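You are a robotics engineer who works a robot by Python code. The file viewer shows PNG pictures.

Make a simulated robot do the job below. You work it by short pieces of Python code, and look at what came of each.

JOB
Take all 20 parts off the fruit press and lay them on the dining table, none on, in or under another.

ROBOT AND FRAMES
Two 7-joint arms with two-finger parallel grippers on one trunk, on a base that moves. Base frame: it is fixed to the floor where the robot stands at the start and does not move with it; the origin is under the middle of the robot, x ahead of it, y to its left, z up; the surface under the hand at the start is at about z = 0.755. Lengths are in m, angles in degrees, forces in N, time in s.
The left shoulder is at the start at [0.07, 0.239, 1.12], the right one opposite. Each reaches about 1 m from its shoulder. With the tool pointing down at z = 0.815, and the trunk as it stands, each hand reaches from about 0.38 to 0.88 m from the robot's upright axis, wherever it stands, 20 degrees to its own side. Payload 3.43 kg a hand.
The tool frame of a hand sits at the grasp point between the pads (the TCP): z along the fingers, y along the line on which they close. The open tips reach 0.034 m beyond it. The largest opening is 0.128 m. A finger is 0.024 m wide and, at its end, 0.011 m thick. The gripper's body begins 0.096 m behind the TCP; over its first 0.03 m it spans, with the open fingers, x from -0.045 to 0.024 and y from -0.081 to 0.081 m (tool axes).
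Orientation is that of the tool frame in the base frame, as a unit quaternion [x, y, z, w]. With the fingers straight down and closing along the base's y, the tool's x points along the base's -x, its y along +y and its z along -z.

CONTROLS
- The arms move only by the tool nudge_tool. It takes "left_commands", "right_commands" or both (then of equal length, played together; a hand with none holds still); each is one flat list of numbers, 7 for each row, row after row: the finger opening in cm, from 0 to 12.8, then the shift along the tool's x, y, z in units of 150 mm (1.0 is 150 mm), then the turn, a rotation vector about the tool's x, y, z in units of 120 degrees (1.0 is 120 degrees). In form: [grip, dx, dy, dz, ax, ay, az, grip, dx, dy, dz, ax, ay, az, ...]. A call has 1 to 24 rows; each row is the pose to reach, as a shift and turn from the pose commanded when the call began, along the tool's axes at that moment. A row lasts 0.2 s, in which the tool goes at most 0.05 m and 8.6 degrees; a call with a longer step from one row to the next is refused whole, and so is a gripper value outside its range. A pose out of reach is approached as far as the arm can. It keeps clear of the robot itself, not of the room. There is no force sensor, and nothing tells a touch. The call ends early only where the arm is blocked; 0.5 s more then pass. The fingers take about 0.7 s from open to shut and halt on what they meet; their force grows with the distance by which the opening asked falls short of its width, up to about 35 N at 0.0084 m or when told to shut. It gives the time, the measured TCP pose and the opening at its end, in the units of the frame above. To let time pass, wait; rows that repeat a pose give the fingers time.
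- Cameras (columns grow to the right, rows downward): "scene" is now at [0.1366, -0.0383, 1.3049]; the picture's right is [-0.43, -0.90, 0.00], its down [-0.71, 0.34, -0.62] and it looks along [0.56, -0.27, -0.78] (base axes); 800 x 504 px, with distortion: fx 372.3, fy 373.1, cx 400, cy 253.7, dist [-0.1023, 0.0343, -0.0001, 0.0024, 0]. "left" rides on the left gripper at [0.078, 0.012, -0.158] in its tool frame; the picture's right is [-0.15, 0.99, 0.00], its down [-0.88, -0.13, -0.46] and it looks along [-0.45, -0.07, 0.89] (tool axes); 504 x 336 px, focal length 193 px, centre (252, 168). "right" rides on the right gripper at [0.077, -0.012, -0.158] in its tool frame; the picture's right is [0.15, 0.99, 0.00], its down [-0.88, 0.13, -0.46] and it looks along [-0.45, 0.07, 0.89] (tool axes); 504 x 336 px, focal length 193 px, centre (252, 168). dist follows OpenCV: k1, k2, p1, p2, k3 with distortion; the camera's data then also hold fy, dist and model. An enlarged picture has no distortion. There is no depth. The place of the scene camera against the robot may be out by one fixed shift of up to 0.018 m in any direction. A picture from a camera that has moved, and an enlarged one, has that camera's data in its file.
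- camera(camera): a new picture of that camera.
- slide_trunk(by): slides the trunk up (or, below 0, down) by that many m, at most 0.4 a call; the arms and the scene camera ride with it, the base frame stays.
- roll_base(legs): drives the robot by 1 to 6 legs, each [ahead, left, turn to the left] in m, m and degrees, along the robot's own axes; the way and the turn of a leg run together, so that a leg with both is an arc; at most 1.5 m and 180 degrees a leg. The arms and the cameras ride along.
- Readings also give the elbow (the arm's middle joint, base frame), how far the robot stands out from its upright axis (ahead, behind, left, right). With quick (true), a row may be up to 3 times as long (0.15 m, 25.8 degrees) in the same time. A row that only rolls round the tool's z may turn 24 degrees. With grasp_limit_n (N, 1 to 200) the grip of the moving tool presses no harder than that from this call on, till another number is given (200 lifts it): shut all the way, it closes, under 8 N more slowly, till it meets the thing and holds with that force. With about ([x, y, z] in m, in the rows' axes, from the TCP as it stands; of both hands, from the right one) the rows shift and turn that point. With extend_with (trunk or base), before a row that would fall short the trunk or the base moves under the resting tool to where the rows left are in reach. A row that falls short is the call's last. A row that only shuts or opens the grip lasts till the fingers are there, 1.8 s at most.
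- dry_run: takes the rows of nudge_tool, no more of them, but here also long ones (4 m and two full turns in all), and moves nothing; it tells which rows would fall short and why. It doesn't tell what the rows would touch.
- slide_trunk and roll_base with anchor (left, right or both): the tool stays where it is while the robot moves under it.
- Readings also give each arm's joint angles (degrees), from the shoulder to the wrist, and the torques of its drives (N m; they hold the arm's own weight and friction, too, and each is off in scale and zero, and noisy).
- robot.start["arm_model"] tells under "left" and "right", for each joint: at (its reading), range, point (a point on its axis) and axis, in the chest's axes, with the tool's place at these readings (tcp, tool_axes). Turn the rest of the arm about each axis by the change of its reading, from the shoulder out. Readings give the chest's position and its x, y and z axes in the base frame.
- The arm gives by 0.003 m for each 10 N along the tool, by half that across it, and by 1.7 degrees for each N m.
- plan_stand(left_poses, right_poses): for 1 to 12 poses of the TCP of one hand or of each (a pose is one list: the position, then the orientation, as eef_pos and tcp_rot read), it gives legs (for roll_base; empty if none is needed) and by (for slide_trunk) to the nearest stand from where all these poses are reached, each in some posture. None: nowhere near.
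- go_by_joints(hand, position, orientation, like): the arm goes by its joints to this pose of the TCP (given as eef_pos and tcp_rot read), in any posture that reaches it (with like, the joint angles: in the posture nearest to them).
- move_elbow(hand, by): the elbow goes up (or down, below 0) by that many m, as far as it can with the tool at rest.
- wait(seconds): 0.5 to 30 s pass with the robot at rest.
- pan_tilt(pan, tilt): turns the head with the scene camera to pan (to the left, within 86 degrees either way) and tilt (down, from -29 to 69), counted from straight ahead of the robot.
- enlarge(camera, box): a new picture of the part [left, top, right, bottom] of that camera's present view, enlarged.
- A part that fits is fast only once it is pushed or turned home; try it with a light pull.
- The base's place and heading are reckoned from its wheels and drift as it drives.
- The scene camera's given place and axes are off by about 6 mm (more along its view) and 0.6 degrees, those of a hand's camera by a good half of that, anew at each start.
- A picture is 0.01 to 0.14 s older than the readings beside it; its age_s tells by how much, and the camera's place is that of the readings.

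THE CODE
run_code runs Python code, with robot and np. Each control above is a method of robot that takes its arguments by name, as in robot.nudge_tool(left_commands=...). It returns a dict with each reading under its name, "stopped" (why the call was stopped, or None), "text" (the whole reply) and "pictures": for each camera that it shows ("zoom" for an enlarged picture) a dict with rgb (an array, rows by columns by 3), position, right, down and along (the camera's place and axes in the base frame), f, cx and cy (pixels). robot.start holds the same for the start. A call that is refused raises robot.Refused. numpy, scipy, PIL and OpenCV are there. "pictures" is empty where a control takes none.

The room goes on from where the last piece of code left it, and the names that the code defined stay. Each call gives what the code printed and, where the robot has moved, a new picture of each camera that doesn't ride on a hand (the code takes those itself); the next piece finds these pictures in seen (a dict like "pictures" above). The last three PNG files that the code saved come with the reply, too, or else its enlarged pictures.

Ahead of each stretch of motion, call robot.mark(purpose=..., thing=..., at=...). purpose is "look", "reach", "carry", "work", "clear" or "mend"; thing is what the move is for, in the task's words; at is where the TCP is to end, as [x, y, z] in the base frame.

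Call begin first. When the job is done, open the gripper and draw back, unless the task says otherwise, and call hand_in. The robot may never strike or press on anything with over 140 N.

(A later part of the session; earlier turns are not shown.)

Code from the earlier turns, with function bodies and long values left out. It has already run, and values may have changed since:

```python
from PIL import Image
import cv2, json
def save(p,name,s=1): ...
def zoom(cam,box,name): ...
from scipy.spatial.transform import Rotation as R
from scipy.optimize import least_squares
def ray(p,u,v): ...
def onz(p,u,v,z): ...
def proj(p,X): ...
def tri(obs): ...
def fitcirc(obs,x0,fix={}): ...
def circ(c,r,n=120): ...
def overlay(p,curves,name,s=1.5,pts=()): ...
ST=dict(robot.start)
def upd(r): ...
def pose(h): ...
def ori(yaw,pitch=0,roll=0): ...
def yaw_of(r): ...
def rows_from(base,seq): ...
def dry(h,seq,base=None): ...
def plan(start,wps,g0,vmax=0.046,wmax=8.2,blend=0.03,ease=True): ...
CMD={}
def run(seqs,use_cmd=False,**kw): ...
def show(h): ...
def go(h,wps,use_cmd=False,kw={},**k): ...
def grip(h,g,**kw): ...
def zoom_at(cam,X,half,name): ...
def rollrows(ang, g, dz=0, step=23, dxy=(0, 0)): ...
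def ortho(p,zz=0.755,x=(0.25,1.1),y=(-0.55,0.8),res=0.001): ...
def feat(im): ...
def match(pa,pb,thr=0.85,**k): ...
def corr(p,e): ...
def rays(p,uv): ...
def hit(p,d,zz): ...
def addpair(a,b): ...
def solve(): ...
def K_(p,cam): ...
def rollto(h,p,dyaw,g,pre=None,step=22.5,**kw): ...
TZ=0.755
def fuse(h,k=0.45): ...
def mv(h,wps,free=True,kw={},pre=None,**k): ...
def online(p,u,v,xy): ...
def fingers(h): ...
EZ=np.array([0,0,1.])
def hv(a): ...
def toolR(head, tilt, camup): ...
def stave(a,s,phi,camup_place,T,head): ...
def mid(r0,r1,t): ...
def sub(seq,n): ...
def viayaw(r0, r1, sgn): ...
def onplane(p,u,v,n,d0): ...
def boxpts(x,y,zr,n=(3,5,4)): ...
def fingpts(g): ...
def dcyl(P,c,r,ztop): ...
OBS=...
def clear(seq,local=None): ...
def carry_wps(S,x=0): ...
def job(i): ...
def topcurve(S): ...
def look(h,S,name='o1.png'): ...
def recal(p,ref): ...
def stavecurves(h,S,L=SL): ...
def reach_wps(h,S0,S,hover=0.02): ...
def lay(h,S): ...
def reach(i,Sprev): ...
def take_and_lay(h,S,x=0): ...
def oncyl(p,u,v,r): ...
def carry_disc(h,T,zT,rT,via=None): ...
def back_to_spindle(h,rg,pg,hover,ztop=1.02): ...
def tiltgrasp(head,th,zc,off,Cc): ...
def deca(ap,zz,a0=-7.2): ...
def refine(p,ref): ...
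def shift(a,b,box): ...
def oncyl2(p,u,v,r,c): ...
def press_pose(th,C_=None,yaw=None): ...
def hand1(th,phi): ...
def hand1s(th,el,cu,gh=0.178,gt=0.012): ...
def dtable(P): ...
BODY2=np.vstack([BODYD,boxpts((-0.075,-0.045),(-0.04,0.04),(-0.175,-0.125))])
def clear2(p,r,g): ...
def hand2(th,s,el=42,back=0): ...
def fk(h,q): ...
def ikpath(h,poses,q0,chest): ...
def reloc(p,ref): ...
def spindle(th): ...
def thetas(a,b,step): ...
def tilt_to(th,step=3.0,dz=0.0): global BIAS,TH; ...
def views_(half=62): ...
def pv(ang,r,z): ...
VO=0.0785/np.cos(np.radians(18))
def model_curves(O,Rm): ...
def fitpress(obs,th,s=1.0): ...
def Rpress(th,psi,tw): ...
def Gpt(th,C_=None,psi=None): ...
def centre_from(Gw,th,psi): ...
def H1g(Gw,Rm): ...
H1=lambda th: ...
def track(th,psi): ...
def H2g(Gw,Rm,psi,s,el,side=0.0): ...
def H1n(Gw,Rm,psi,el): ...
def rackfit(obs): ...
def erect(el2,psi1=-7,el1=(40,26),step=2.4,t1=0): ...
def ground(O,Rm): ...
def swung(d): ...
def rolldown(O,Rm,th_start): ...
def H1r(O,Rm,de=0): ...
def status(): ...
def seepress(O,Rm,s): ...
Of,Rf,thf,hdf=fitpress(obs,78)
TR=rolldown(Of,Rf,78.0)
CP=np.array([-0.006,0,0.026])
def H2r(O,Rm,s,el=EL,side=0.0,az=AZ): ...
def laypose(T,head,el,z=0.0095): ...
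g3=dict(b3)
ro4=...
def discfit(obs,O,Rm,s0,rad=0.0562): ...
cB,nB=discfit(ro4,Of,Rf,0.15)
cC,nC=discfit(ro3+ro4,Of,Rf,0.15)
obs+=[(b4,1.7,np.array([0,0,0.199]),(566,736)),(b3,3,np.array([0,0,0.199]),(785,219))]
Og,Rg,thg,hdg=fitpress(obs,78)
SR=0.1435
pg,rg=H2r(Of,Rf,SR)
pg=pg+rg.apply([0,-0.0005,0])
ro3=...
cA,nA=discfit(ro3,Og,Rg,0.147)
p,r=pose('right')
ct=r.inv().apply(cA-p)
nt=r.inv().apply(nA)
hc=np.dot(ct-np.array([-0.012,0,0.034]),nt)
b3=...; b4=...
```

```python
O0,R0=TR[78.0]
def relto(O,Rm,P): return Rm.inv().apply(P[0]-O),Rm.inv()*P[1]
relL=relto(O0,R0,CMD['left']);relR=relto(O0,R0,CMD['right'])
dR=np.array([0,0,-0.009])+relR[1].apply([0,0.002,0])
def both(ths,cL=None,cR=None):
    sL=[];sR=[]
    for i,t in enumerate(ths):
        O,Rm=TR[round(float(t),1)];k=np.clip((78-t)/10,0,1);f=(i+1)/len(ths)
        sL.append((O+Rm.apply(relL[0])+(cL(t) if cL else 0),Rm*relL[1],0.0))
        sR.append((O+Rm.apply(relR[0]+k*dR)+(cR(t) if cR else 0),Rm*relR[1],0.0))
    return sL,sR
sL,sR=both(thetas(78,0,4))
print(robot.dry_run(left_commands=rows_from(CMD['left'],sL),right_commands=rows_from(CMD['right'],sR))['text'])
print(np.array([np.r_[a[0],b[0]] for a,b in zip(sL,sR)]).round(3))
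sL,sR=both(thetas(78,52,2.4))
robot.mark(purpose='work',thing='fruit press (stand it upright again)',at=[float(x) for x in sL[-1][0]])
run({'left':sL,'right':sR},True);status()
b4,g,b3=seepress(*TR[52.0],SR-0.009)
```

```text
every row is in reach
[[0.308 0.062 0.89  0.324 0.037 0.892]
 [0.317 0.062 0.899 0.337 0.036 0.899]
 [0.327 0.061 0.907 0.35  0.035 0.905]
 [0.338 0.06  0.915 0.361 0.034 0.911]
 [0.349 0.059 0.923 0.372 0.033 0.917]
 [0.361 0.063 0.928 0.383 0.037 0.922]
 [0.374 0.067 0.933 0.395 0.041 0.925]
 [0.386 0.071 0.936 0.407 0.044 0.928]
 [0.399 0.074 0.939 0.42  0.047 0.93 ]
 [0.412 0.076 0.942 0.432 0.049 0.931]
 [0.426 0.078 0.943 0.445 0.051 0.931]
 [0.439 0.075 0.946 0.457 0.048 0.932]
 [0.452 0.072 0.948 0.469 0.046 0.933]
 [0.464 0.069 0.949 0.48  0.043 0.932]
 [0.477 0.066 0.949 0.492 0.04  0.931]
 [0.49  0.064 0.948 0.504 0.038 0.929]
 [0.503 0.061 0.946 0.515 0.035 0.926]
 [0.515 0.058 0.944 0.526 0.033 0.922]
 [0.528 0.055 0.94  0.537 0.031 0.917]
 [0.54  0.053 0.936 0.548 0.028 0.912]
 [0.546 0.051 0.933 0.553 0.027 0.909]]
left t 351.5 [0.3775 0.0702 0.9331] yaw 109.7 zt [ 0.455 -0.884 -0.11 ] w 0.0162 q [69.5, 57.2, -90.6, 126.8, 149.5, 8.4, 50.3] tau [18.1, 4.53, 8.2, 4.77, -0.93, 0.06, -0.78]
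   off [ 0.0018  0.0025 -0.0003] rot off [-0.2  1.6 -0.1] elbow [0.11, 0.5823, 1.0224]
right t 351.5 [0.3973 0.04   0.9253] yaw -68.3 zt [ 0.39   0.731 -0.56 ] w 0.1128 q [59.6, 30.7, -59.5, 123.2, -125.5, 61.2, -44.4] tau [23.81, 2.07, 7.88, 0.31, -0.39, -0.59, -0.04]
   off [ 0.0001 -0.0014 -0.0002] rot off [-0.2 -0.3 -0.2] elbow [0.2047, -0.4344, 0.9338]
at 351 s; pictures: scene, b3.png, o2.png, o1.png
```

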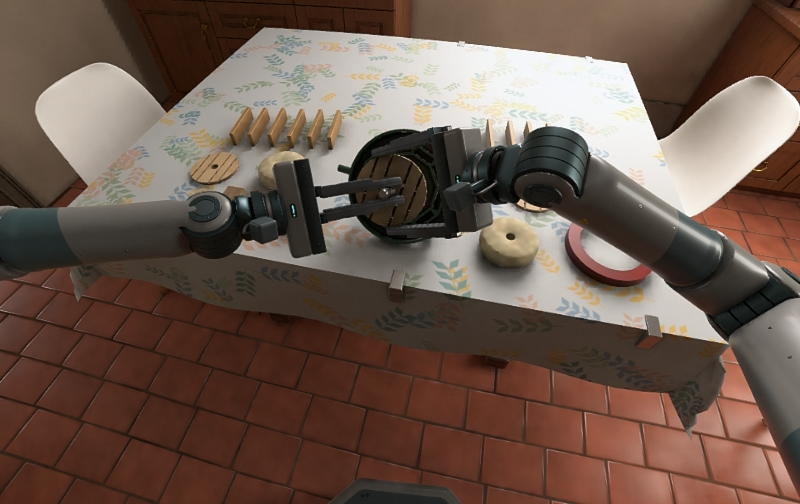

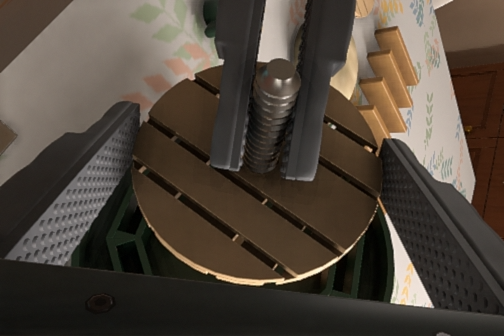

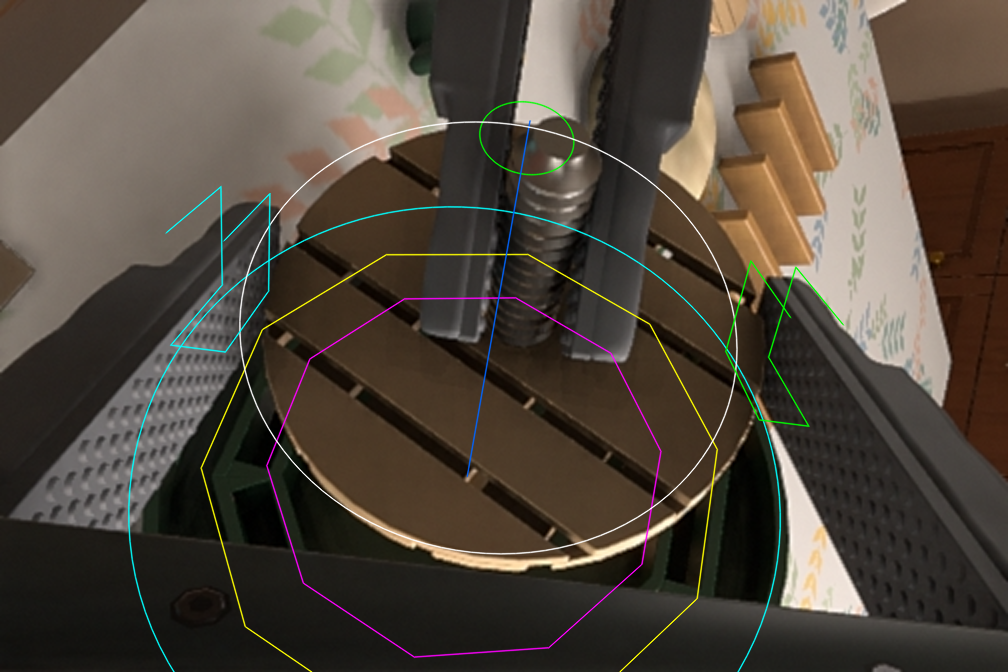

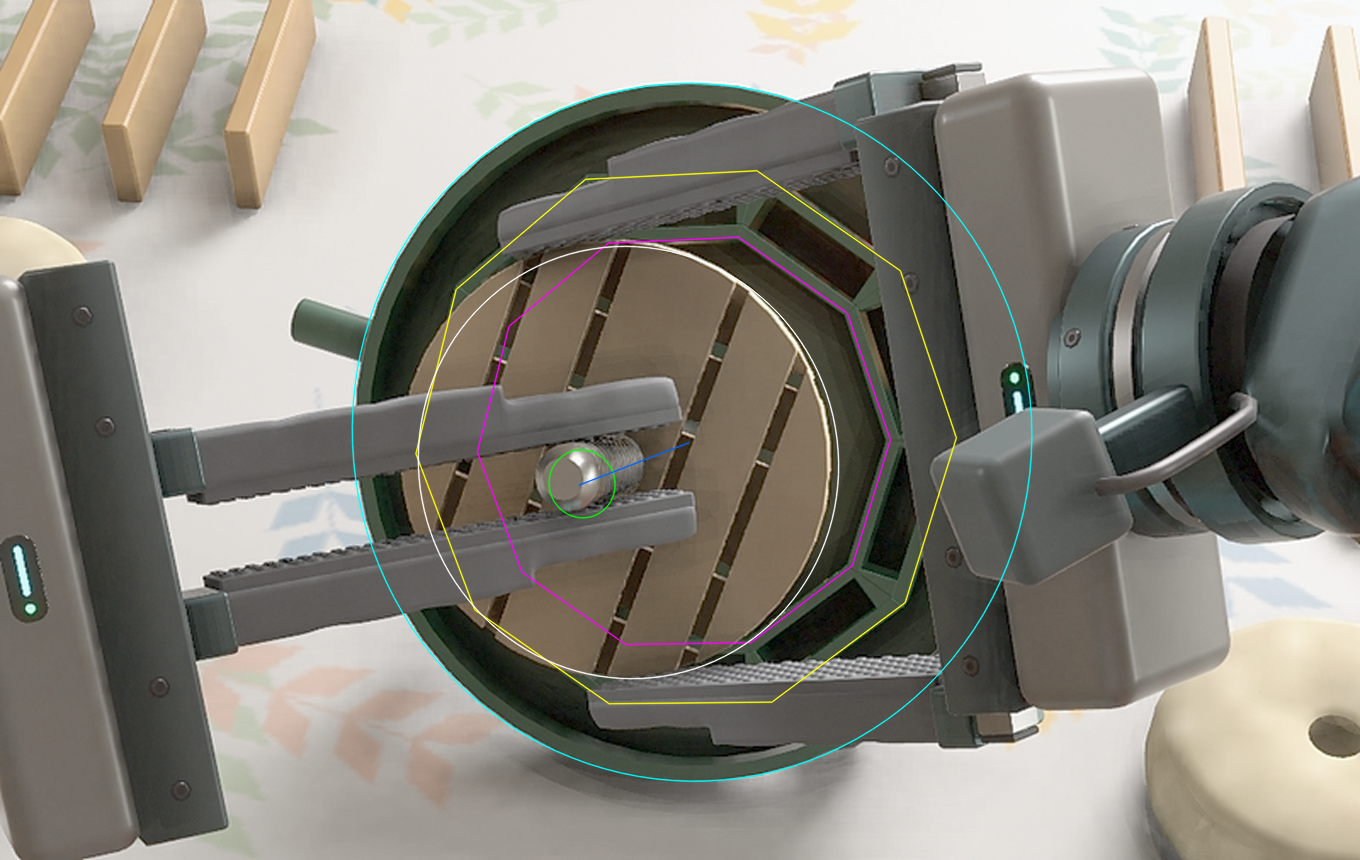

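```python
sL,sR=both(thetas(52,16,2.6))
robot.mark(purpose='work',thing='fruit press (stand it upright again)',at=[float(x) for x in sL[-1][0]])
run({'left':sL,'right':sR},True);status()
b4,g,b3=seepress(*TR[16.0],SR-0.009)
```

```text
left t 354.9 [0.4955 0.0632 0.9475] yaw 103.1 zt [ 0.312 -0.871 -0.379] w 0.0161 q [91.8, 46.1, -102.9, 102.6, 138.0, -16.3, 108.5] tau [25.81, -1.45, 10.45, 1.66, -0.05, 0.76, -0.66]
   off [0.0005 0.0007 0.0002] rot off [-0.3  1.2 -0.1] elbow [0.1856, 0.5234, 1.1194]
right t 354.9 [0.5089 0.0368 0.927 ] yaw -74.9 zt [-0.03   0.751 -0.66 ] w 0.1128 q [69.3, 20.4, -55.6, 80.7, -84.0, 73.8, -60.8] tau [29.21, -1.35, 6.6, 2.72, 0.97, -0.09, -0.02]
   off [ 0.0008 -0.0001 -0.0005] rot off [-0.3 -0.1  0.2] elbow [0.2571, -0.3644, 0.9876]
at 355 s; pictures: scene, b3.png, o2.png, o1.png
```

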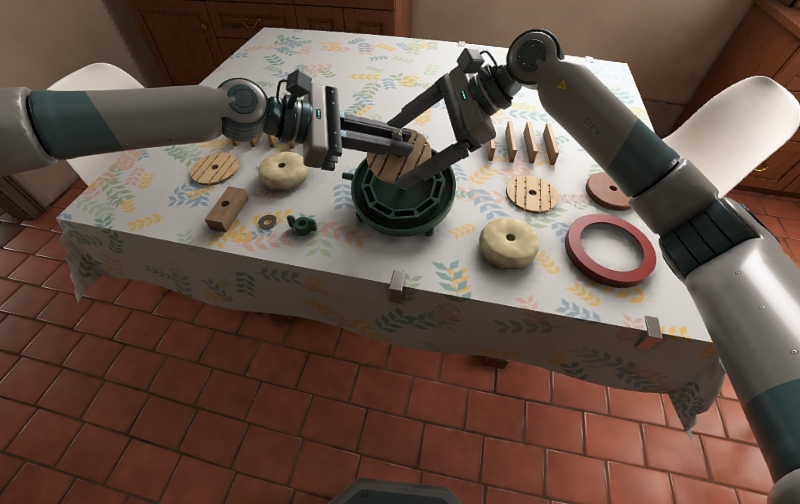

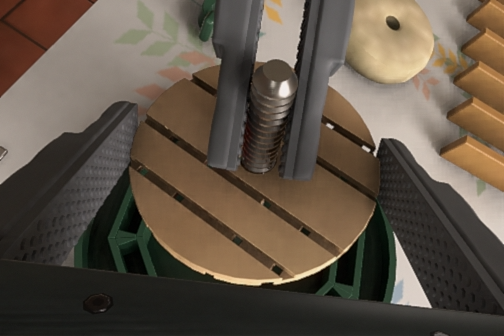

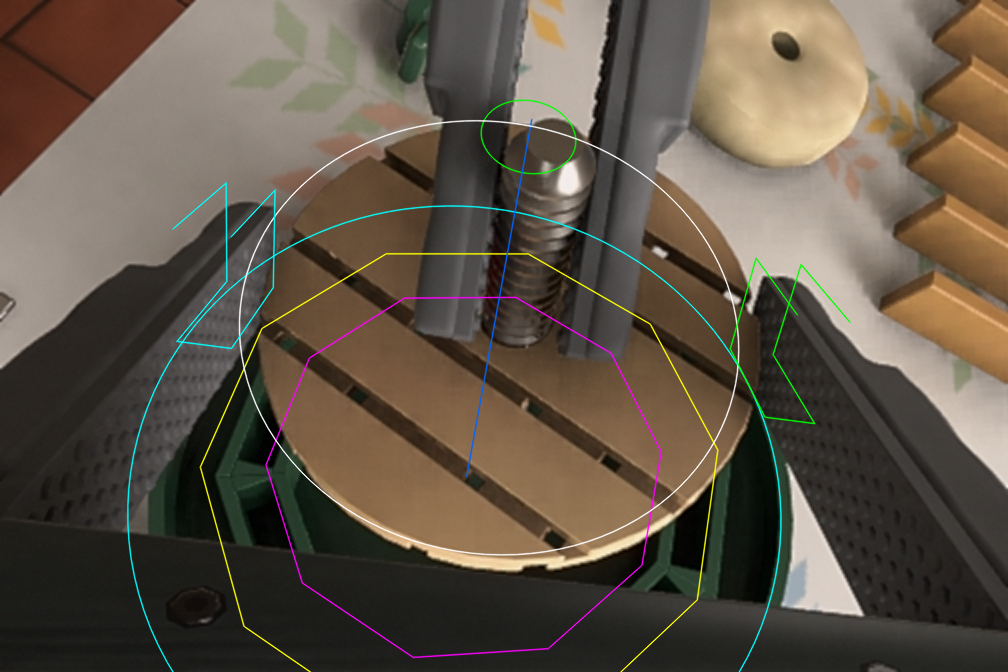

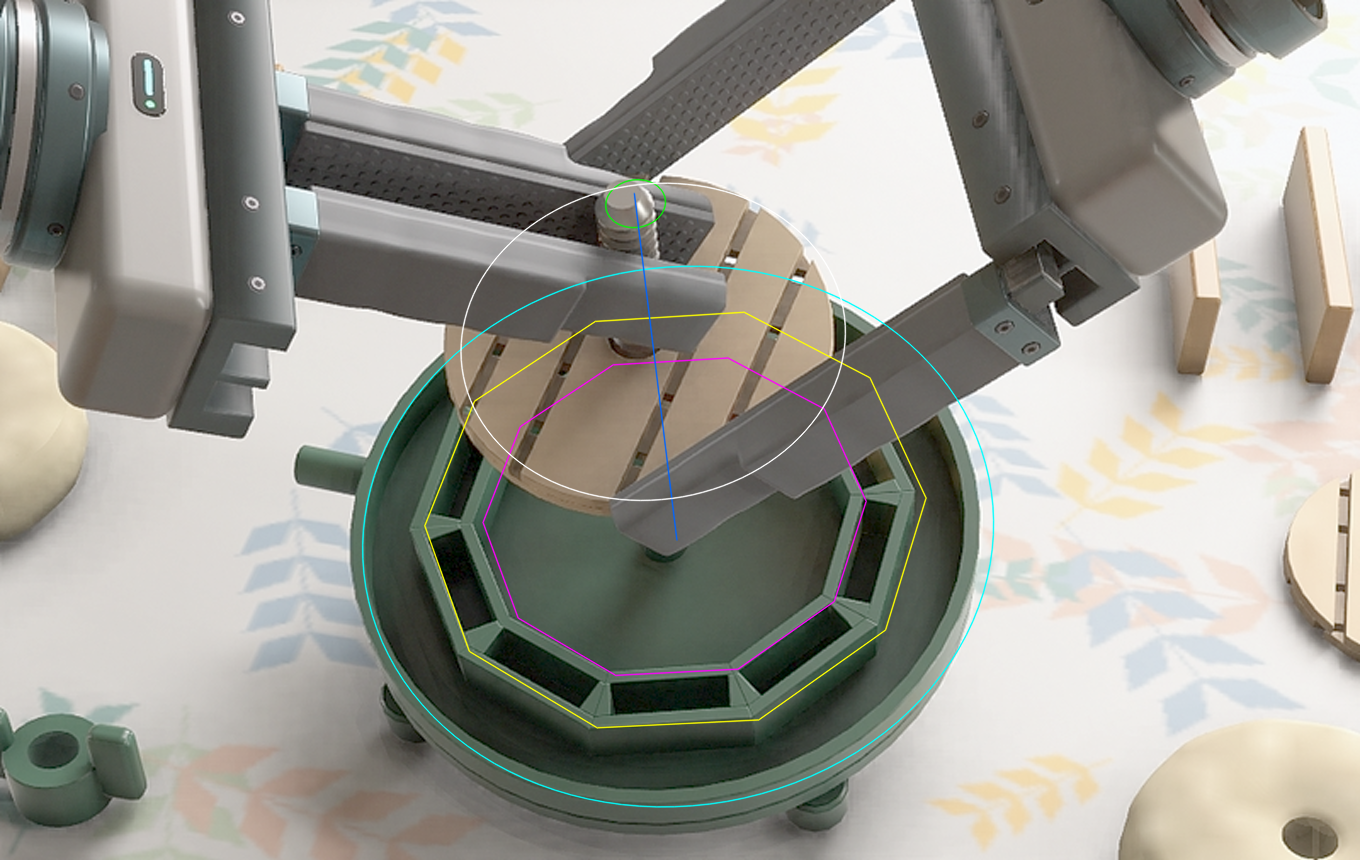

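```python
ths=[15,13,10.6,8.2,6,4.2,2.8,1.7,0.8,0.0]
sL,sR=both(ths)
robot.mark(purpose='work',thing='fruit press (stand it upright again)',at=[float(x) for x in sL[-1][0]])
run({'left':sL,'right':sR},True);status()
b4,g,b3=seepress(*TR[0.0],SR-0.009)
Image.fromarray(cv2.resize(g['rgb'],None,fx=1.7,fy=1.7,interpolation=cv2.INTER_CUBIC)).save('g4.png')
```

```text
left t 357.5 [0.543  0.0551 0.9344] yaw 101.7 zt [ 0.184 -0.846 -0.5  ] w 0.0161 q [90.5, 37.8, -98.8, 85.3, 139.5, -35.0, 119.0] tau [29.07, -2.56, 11.11, -2.83, 0.14, 2.82, -0.65]
   off [-0.0028  0.0038  0.0013] rot off [-0.4  1.4 -0.4] elbow [0.2253, 0.4777, 1.1112]
right t 357.5 [0.5486 0.0284 0.9099] yaw -75.8 zt [-0.201  0.789 -0.581] w 0.1128 q [72.0, 12.7, -53.9, 53.8, -72.8, 83.8, -70.1] tau [33.39, 0.71, 6.9, 1.88, 0.53, -0.36, -0.12]
   off [-0.0042  0.0013  0.001 ] rot off [-0.2 -0.   0.2] elbow [0.2775, -0.3067, 1.0014]
at 358 s; pictures: scene, o2.png, o1.png, g4.png
```

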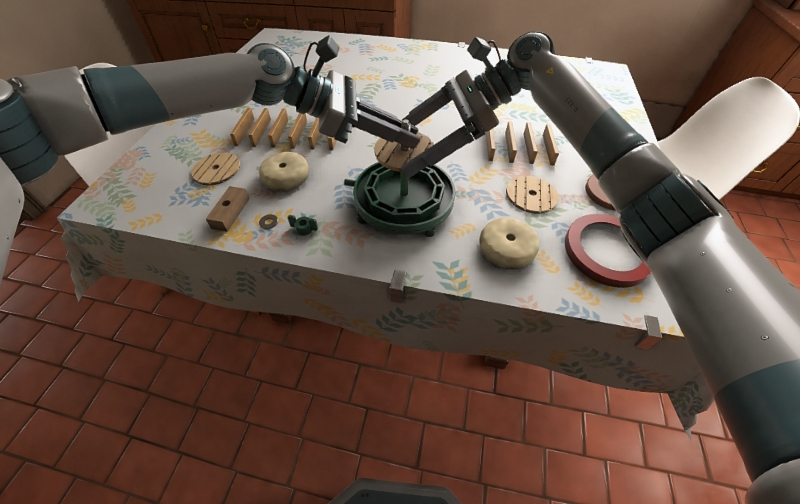

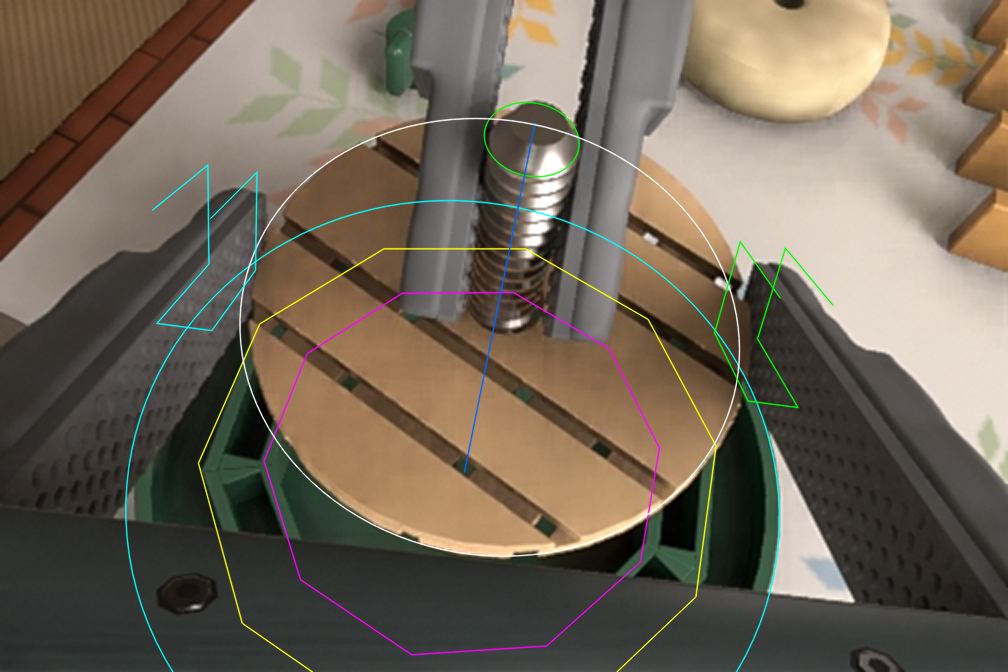

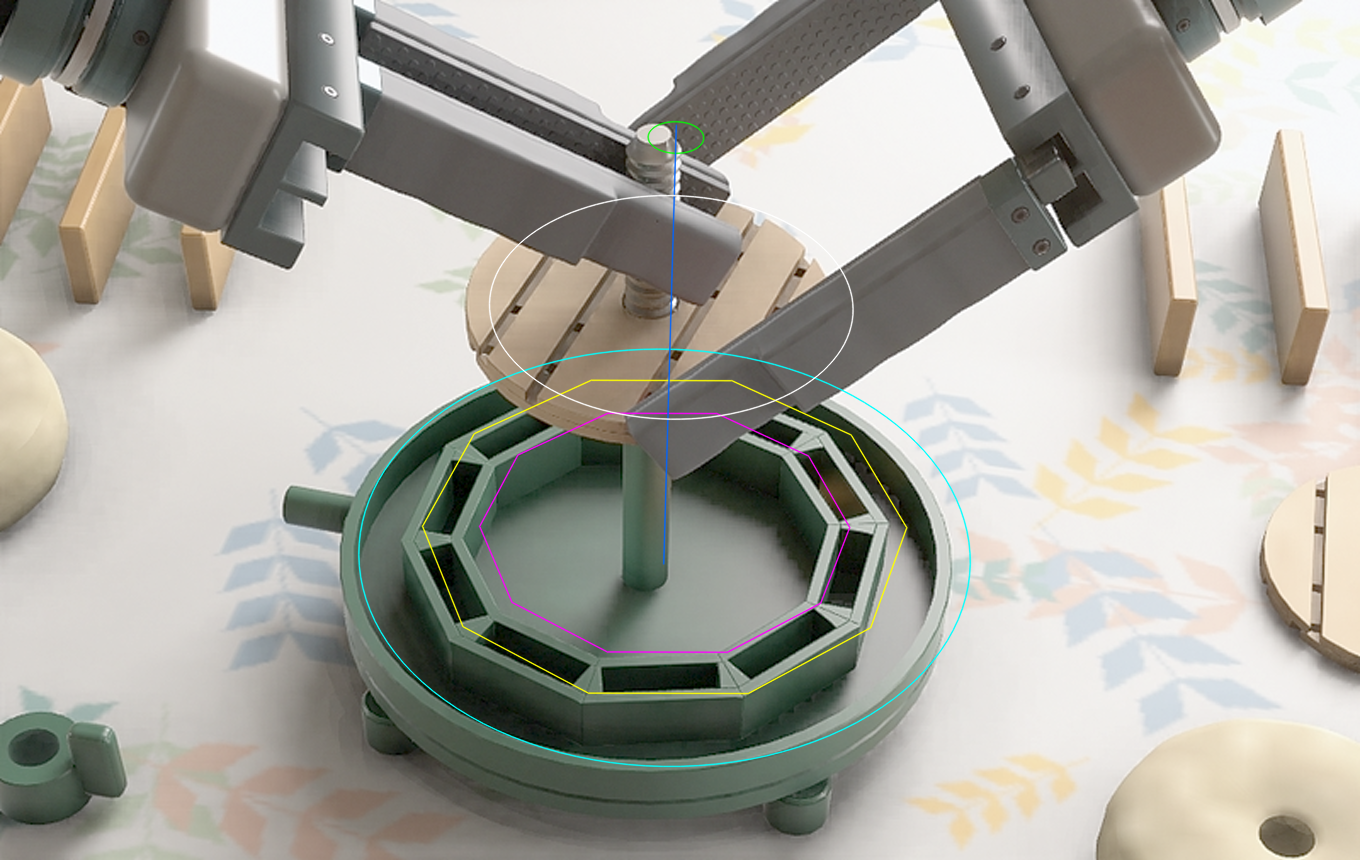

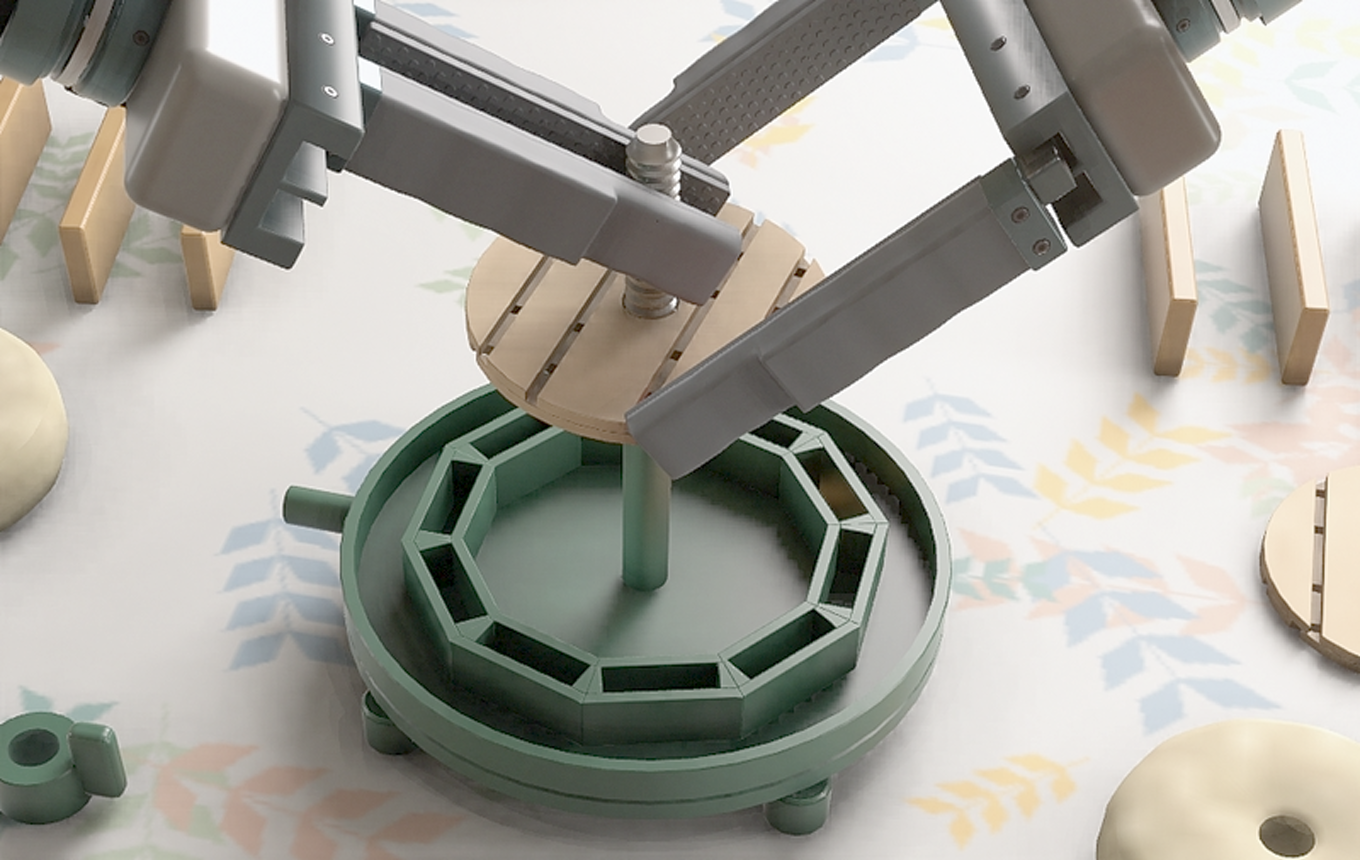

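```python
pts={-36:(882,523),-72:(860,625),-108:(745,695),-144:(582,693),180:(447,627),144:(404,541)}
P_=np.array([onz(b4,*((np.array(uv)+0.5)/1.7-0.5),TZ+0.047) for uv in pts.values()])
print(P_)
def f_(v): return np.concatenate([(P_[i,:2]-(v[:2]+VO*hv(v[2]+a-36)[:2])) for i,a in enumerate(pts)])
s_=least_squares(f_,[0.545,0.045,-9]);print(s_.x,np.abs(s_.fun).max())
Cn=s_.x[:2];print('shift from the original',Cn-np.array([0.5606,0.0497]))
for i in range(3): OBS[i]=(Cn,OBS[i][1],OBS[i][2])
OBS[6]=(Cn+0.117*hv(s_.x[2]+90)[:2],0.022,0.79)
def clear3(p,r,g):
    return [min(dcyl(p+r.apply(Lp),*x) for x in OBS) for Lp in(BODY2,fingpts(g))]
res=[]
for x in(0.74,0.77,0.80,0.83):
  for y in(-0.05,-0.03,-0.01,0.02,0.05):
    gap=min(np.linalg.norm(np.array([x,y])-o[0])-o[1]-0.056 for o in OBS)
    for hd in(15,25,35,45,60,75):
        p,r=laypose((x,y),hd,41);c=clear3(p,r,0.128);res.append((min(min(c),gap*0.6),x,y,hd,np.round(c,3),round(gap,3)))
res.sort(key=lambda a:-a[0])
for a in res[:14]:
    p,r=laypose(a[1:3],a[3],41);print(a,dry('right',[(p+[0,0,0.2],r,0),(p,r,0)],CMD['right'])['text'][:70])
```

```text
[[ 0.5567 -0.0343  0.802 ]
 [ 0.5063 -0.0283  0.802 ]
 [ 0.4707  0.0073  0.802 ]
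 [ 0.4663  0.0591  0.802 ]
 [ 0.4915  0.1063  0.802 ]
 [ 0.531   0.1267  0.802 ]]
[ 0.5457  0.0455 -9.8406] 0.0033735979035141583
shift from the original [-0.0149 -0.0042]
(np.float64(0.03899486402674627), 0.83, 0.05, 45, array([0.039, 0.062]), np.float64(0.122)) right hand would fall short: row 1, 2 (row 1: the arm is stretched; sh
(np.float64(0.037717012439109535), 0.83, 0.05, 60, array([0.038, 0.07 ]), np.float64(0.122)) right hand would fall short: row 1, 2 (row 1: the arm is stretched; sh
(np.float64(0.035668394467390056), 0.83, 0.02, 35, array([0.036, 0.057]), np.float64(0.105)) right hand would fall short: row 1, 2 (row 1: the arm is stretched; sh
(np.float64(0.034382450790326), 0.83, 0.05, 35, array([0.034, 0.063]), np.float64(0.122)) right hand would fall short: row 1, 2 (row 1: the arm is stretched; sh
(np.float64(0.034259477535595224), 0.8, 0.05, 60, array([0.034, 0.043]), np.float64(0.092)) right hand would fall short: row 1, 2 (row 1: the arm is stretched; sh
(np.float64(0.033522492664739334), 0.8, 0.05, 75, array([0.034, 0.055]), np.float64(0.092)) right hand would fall short: row 1, 2 (row 1: the arm is stretched; sh
(np.float64(0.033239220815472884), 0.83, 0.05, 75, array([0.033, 0.084]), np.float64(0.122)) right hand would fall short: row 1, 2 (row 1: the arm is stretched; sh
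(np.float64(0.0297920462066838), 0.83, 0.02, 25, array([0.03, 0.06]), np.float64(0.105)) right hand would fall short: row 1, 2 (row 1: the arm is stretched; sh
(np.float64(0.028940013659202228), 0.83, 0.02, 45, array([0.029, 0.055]), np.float64(0.105)) right hand would fall short: row 1, 2 (row 1: the arm is stretched; sh
(np.float64(0.027364673288075975), 0.83, -0.01, 15, array([0.027, 0.037]), np.float64(0.075)) right hand would fall short: row 1, 2 (row 1: the arm is stretched; sh
(np.float64(0.025893369529691443), 0.77, 0.05, 75, array([0.034, 0.026]), np.float64(0.062)) right hand would fall short: row 1, 2 (row 1: the arm is stretched; sh
(np.float64(0.02442583086028399), 0.83, -0.01, 25, array([0.024, 0.033]), np.float64(0.075)) right hand would fall short: row 1, 2 (row 1: the arm is stretched; sh
(np.float64(0.02311611180527733), 0.8, -0.01, 35, array([0.023, 0.032]), np.float64(0.075)) right hand would fall short: row 1, 2 (row 1: the arm is stretched; sh
(np.float64(0.023018400934835582), 0.8, 0.02, 45, array([0.023, 0.041]), np.float64(0.094)) right hand would fall short: row 1, 2 (row 1: the arm is stretched; sh
at 358 s; pictures: scene
```

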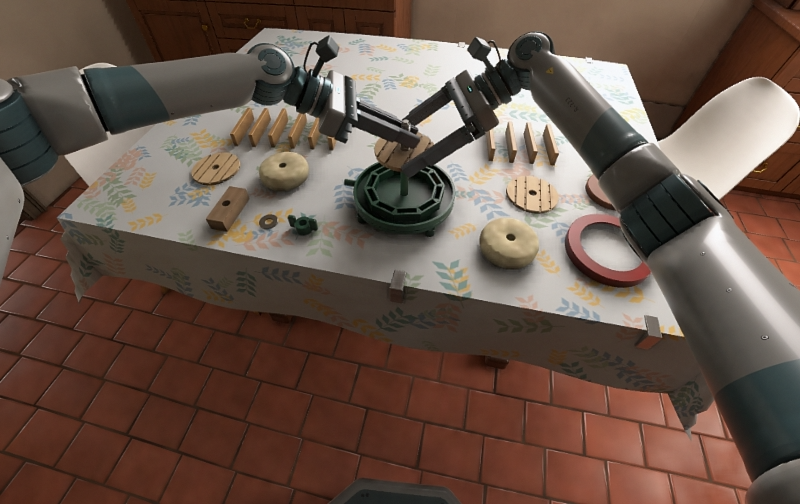

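```python
k=0
for a in res:
    if a[1]>0.79: continue
    p,r=laypose(a[1:3],a[3],41);t=dry('right',[(p+[0,0,0.1],r,0),(p,r,0)],CMD['right'])['text'];print(a[1:],t[:130]);k+=1
    if k>13: break
print(ST['trunk travel left (down, up)'],ST['chest position'])
```

```text
(0.77, 0.05, 75, array([0.034, 0.026]), np.float64(0.062)) right hand would fall short: row 1, 2 (row 1: the arm is stretched; short by 0.159 m and 22.0 degrees; no clear posture reaches th
(0.77, -0.03, 60, array([0.021, 0.023]), np.float64(0.056)) right hand would fall short: row 1, 2 (row 1: the arm is stretched; short by 0.107 m and 21.0 degrees; no clear posture reaches th
(0.77, 0.02, 60, array([0.021, 0.021]), np.float64(0.064)) right hand would fall short: row 1, 2 (row 1: the arm is stretched; short by 0.109 m and 22.0 degrees; no clear posture reaches th
(0.77, -0.01, 60, array([0.02 , 0.033]), np.float64(0.069)) right hand would fall short: row 1, 2 (row 1: the arm is stretched; short by 0.109 m and 22.0 degrees; no clear posture reaches th
(0.77, -0.03, 75, array([0.02 , 0.032]), np.float64(0.056)) right hand would fall short: row 1, 2 (row 1: the arm is stretched; short by 0.164 m and 22.0 degrees; no clear posture reaches th
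(0.77, 0.02, 75, array([0.02 , 0.033]), np.float64(0.064)) right hand would fall short: row 1, 2 (row 1: the arm is stretched; short by 0.159 m and 22.0 degrees; no clear posture reaches th
(0.77, -0.01, 75, array([0.02 , 0.041]), np.float64(0.069)) right hand would fall short: row 1, 2 (row 1: the arm is stretched; short by 0.161 m and 22.0 degrees; no clear posture reaches th
(0.77, -0.05, 75, array([0.019, 0.02 ]), np.float64(0.036)) right hand would fall short: row 1, 2 (row 1: the arm is stretched; short by 0.167 m and 21.0 degrees; no clear posture reaches th
(0.74, -0.03, 75, array([0.019, 0.019]), np.float64(0.046)) right hand would fall short: row 1, 2 (row 1: the arm is stretched; short by 0.123 m and 18.0 degrees; no clear posture reaches th
(0.74, -0.05, 75, array([0.019, 0.019]), np.float64(0.035)) right hand would fall short: row 1, 2 (row 1: the arm is stretched; short by 0.128 m and 18.0 degrees; no clear posture reaches th
(0.77, -0.03, 45, array([0.023, 0.018]), np.float64(0.056)) right hand would fall short: row 1, 2 (row 1: the arm is stretched; short by 0.009 m and 2.0 degrees; the last pose is in reach wi
(0.77, -0.01, 45, array([0.017, 0.022]), np.float64(0.069)) right hand would fall short: row 1, 2 (row 1: the arm is stretched; short by 0.011 m and 3.0 degrees; no clear posture reaches the
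(0.74, -0.03, 60, array([0.023, 0.016]), np.float64(0.046)) right hand would fall short: row 1, 2 (row 1: the arm is stretched; short by 0.039 m and 8.0 degrees; no clear posture reaches the
(0.77, -0.03, 35, array([0.014, 0.015]), np.float64(0.056)) every row is in reach
[-0.595, 0.345] [-0.1769, 0.0006, 1.1172]
at 358 s; pictures: scene
```

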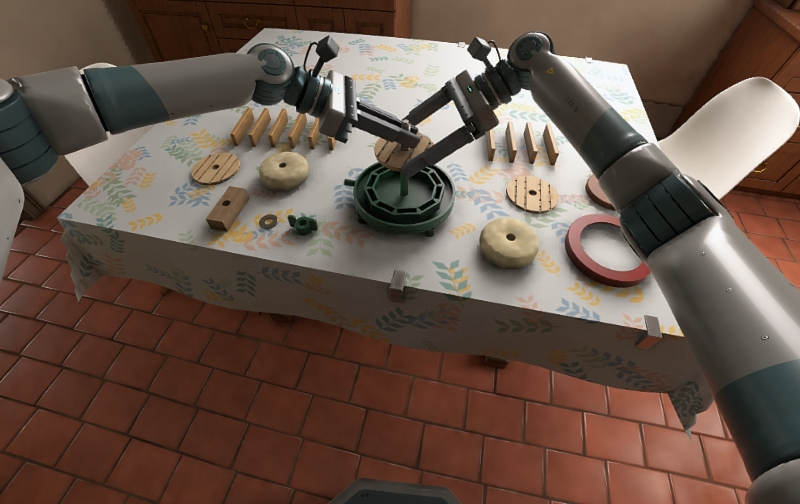

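```python
pl,rl=pose('left');pr,rr=pose('right')
pr=CMD['right'][0]+(pr-CMD['right'][0])*np.array([1,1,0]);rr=CMD['right'][1]
zt=rl.as_matrix()[:,2]
endL=np.array([0.38,0.25,1.03])
robot.mark(purpose='clear',thing='fruit press spindle',at=[float(x) for x in endL])
run({'left':[(pl,CMD['left'][1],0.0),(pl,CMD['left'][1],0.055)],'right':[(pr,rr,0.0)]*2},True);status()
assert ST['left_width']>0.04 and ST['right_width']>0.11
sL=plan(CMD['left'],[dict(p=pl-0.13*zt,b=0.05),dict(p=endL,g=0.08)],0.055)
print(len(sL),dry('left',sL,CMD['left'])['text'])
sR=[(pr,rr,0.0)]*3+plan((pr,rr),[dict(p=pr+[0,0,0.10],v=0.02)],0.0)
print(len(sR),dry('right',sR,CMD['right'])['text'])
print(np.array([s[0] for s in sL]).round(3))
```

```text
left t 359.4 [0.5432 0.0569 0.9322] yaw 102.1 zt [ 0.202 -0.844 -0.497] w 0.0554 q [90.9, 38.5, -99.1, 86.7, 138.1, -33.3, 119.3] tau [25.24, -1.72, 8.41, -0.84, 0.8, 0.5, 0.03]
   off [ 0.0002  0.0018 -0.0022] rot off [-0.3 -0.  -0. ] elbow [0.2234, 0.4804, 1.1156]
right t 359.4 [0.5479 0.0279 0.9081] yaw -76.1 zt [-0.196  0.79  -0.58 ] w 0.1128 q [71.5, 13.2, -53.9, 55.3, -73.1, 83.1, -69.3] tau [32.14, 0.36, 6.29, 3.15, 1.03, 0.44, -0.05]
   off [-0.0007 -0.0005 -0.0008] rot off [-0.1 -0.2 -0. ] elbow [0.2753, -0.3126, 0.998]
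8 every row is in reach
10 every row is in reach
[[0.539 0.073 0.945]
 [0.532 0.108 0.966]
 [0.522 0.143 0.986]
 [0.5   0.174 1.002]
 [0.467 0.197 1.011]
 [0.432 0.218 1.019]
 [0.397 0.239 1.026]
 [0.38  0.25  1.03 ]]
at 359 s; pictures: scene
```

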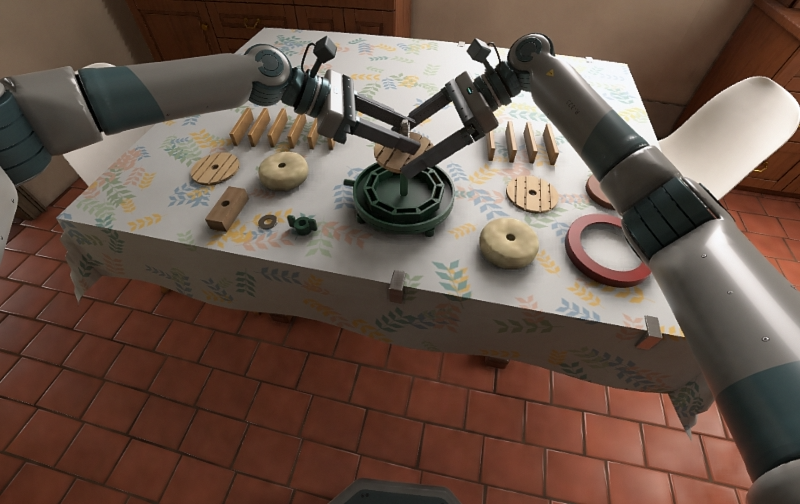

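```python
robot.mark(purpose='carry',thing='bottom rack',at=[float(x) for x in sR[-1][0]])
run({'left':sL,'right':sR},True);status();fuse('left');fuse('right')
p,r=pose('right')
b3=K_(zoom_at('right',p+r.apply(CP),75,'b3.png'),'right')
Image.fromarray(cv2.resize((255*(b3['rgb']/255.)**0.8).astype(np.uint8),None,fx=3,fy=3,interpolation=cv2.INTER_CUBIC)).save('g3.png')
b4=K_(zoom_at('scene',[Cn[0],Cn[1],0.89],85,'b4.png'),'scene')
```

```text
left t 362.6 [0.3813 0.2523 1.0272] yaw 101.7 zt [ 0.197 -0.843 -0.5  ] w 0.08 q [97.9, 72.4, -93.5, 111.7, 138.1, -47.8, 122.0] tau [15.94, -3.61, 7.85, -0.89, 0.87, 0.61, 0.13]
   off [ 0.0013  0.0023 -0.0028] rot off [-0.  -0.  -0.4] elbow [0.0257, 0.6375, 1.1361]
right t 362.6 [0.5477 0.0278 1.0094] yaw -75.7 zt [-0.202  0.788 -0.581] w 0.1128 q [78.9, 13.1, -52.6, 56.0, -70.5, 87.4, -62.9] tau [34.19, 0.19, 6.61, 1.7, 0.69, -0.1, -0.08]
   off [-0.0009 -0.0006  0.0005] rot off [-0.2 -0.1  0.4] elbow [0.2817, -0.3169, 1.0547]
at 363 s; pictures: scene, b3.png, g3.png, b4.png
```

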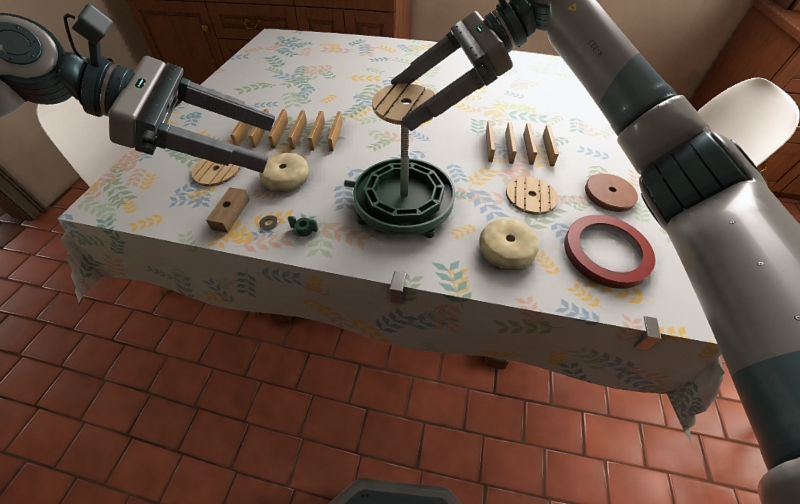

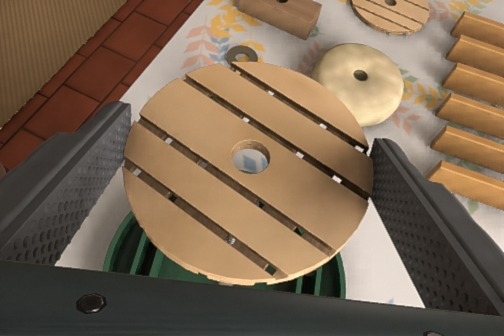

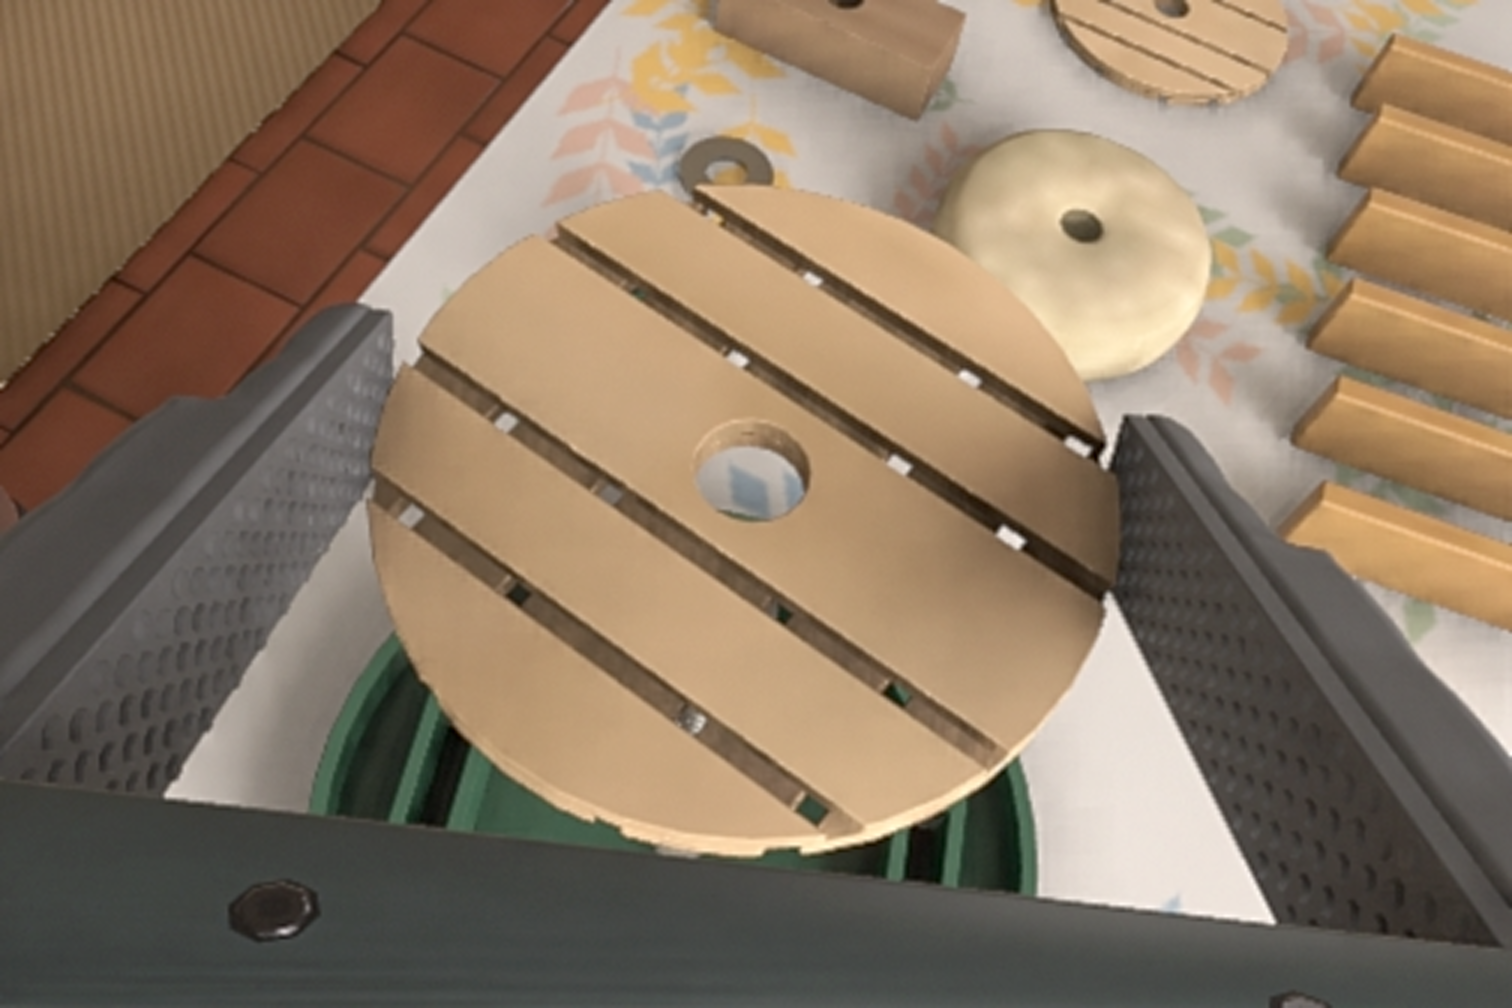

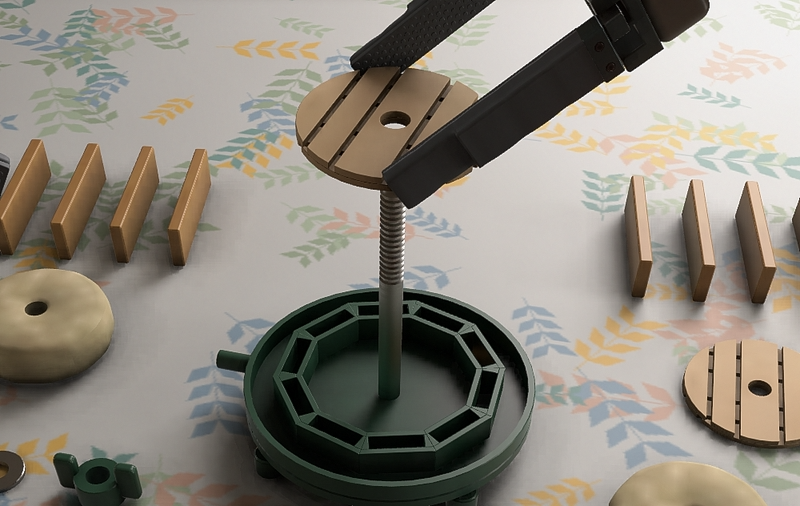

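```python
ro3=[(b3,3,uv) for uv in[(370,520),(374,465),(402,365),(420,343),(480,278),(532,237),(560,222),(620,198),(700,185),(760,185),(850,200),(940,237),(1020,300),(1075,370),(1104,440),(1119,510),(1114,585),(1075,678),(1005,752),(940,797),(862,830),(780,841),(680,833),(590,806),(500,757),(430,680),(385,598)]]
p,r=pose('right');Rl=r*toolR(0,90-35,True).inv()
cA,nA=discfit(ro3,p+r.apply(CP),Rl,0.004)
ct=r.inv().apply(cA-p);nt=r.inv().apply(nA);print('top centre in tool',ct,'normal',nt,'top above corner',np.dot(ct-np.array([-0.012,0,0.034]),nt),'world normal',nA)
robot.mark(purpose='carry',thing='bottom rack',at=[0.80,0.03,0.78])
b0=np.array(ST['robot x, y, heading'])
r_=upd(robot.roll_base(legs=[[0.2,0,0]]));print(r_['stopped'],ST['robot x, y, heading'],ST['chest position'])
b1=np.array(ST['robot x, y, heading']);Q=R.from_euler('z',b1[2]-b0[2],degrees=True)
for h in('left','right'):
    CMD[h]=(np.array([*b1[:2],0])+Q.apply(CMD[h][0]-np.array([*b0[:2],0])),Q*CMD[h][1]);fuse(h)
status()
```

```text
top s 0.0032 lateral [-0.0012 -0.001 ] tilt [-3.1 -2.1] res 0.65
top centre in tool [-0.004   0.001   0.0231] normal [ 0.7966 -0.0536 -0.6021] top above corner 0.012821305154890243 world normal [-0.0431 -0.0388  0.9983]
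None [-0.0011, 0.0001, -0.1] [0.0015, -0.0006, 1.1173]
  [dev] right [-0.0047  0.0009 -0.0011]
left t 365.1 [0.581  0.2491 1.0269] yaw 101.6 zt [ 0.195 -0.844 -0.5  ] w 0.08 q [96.7, 70.1, -93.7, 108.0, 139.1, -48.7, 120.6] tau [16.9, -3.23, 8.2, -0.91, 0.8, 0.56, 0.14]
   off [-0.001   0.0005 -0.0003] rot off [ 0. -0. -0.] elbow [0.2447, 0.628, 1.1359]
right t 365.1 [0.7459 0.0243 1.0082] yaw -76.0 zt [-0.196  0.787 -0.585] w 0.1128 q [80.2, 10.2, -52.9, 46.9, -70.5, 89.2, -67.9] tau [33.72, 0.71, 6.03, 1.88, 0.73, -0.15, -0.1]
   off [-0.0014  0.0003 -0.0003] rot off [-0.1 -0.1  0. ] elbow [0.4901, -0.2924, 1.0637]
at 365 s; pictures: scene
```

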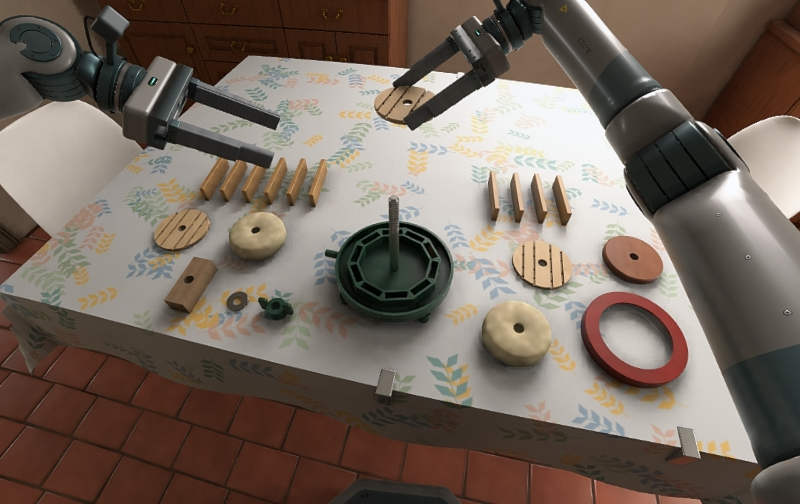

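```python
T=np.array([0.81,0.045]);HD=58
rT=toolR(HD,90-41.5,True)
pT=np.array([*T,0])-rT.apply(ct);pT[2]=TZ+0.0005-rT.apply([-0.012,0,0.034])[2]
print(pT,clear3(pT,rT,0.128))
wps=[dict(p=pT+[0,0,0.10],r=mid(CMD['right'][1],rT,0.9),b=0.06),dict(p=pT+[0,0,0.014],r=rT,b=0)]
seq=plan(CMD['right'],wps,0.0)
print(np.round(np.array([clear3(p,r,0.113) for p,r,g in seq]).T*1000))
t=dry('right',seq+[(pT,rT,0)],CMD['right'])['text'];print(t);assert 'every row is in reach' in t
robot.mark(purpose='carry',thing='bottom rack',at=[float(x) for x in pT])
mv('right',wps)
p,r=pose('right');print('corner heights',[round((p+r.apply([-0.012,s*0.06,0.034]))[2]-TZ,4) for s in(1,-1)])
b4=K_(zoom_at('scene',[*T,0.78],50,'b4.png'),'scene')
```

```text
[0.8014 0.0331 0.787 ] [np.float64(0.038132802001383366), np.float64(0.05168405618833323)]
[[198. 182. 167. 156. 147. 130.  99.  63.  48.]
 [128. 132. 135. 122. 114. 106.  92.  73.  64.]]
every row is in reach
right t 368.2 [0.8008 0.0339 0.8023] yaw -122.1 zt [ 0.395  0.632 -0.667] w 0.1128 q [64.7, 16.8, -66.5, 69.1, -106.0, 47.7, -16.6] tau [31.79, 1.2, 8.27, 2.16, 0.14, -0.51, -0.08]
   off [-0.0006  0.0008  0.0013] rows 9
corner heights [np.float64(0.0156), np.float64(0.0157)]
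at 368 s; pictures: scene, b4.png
```

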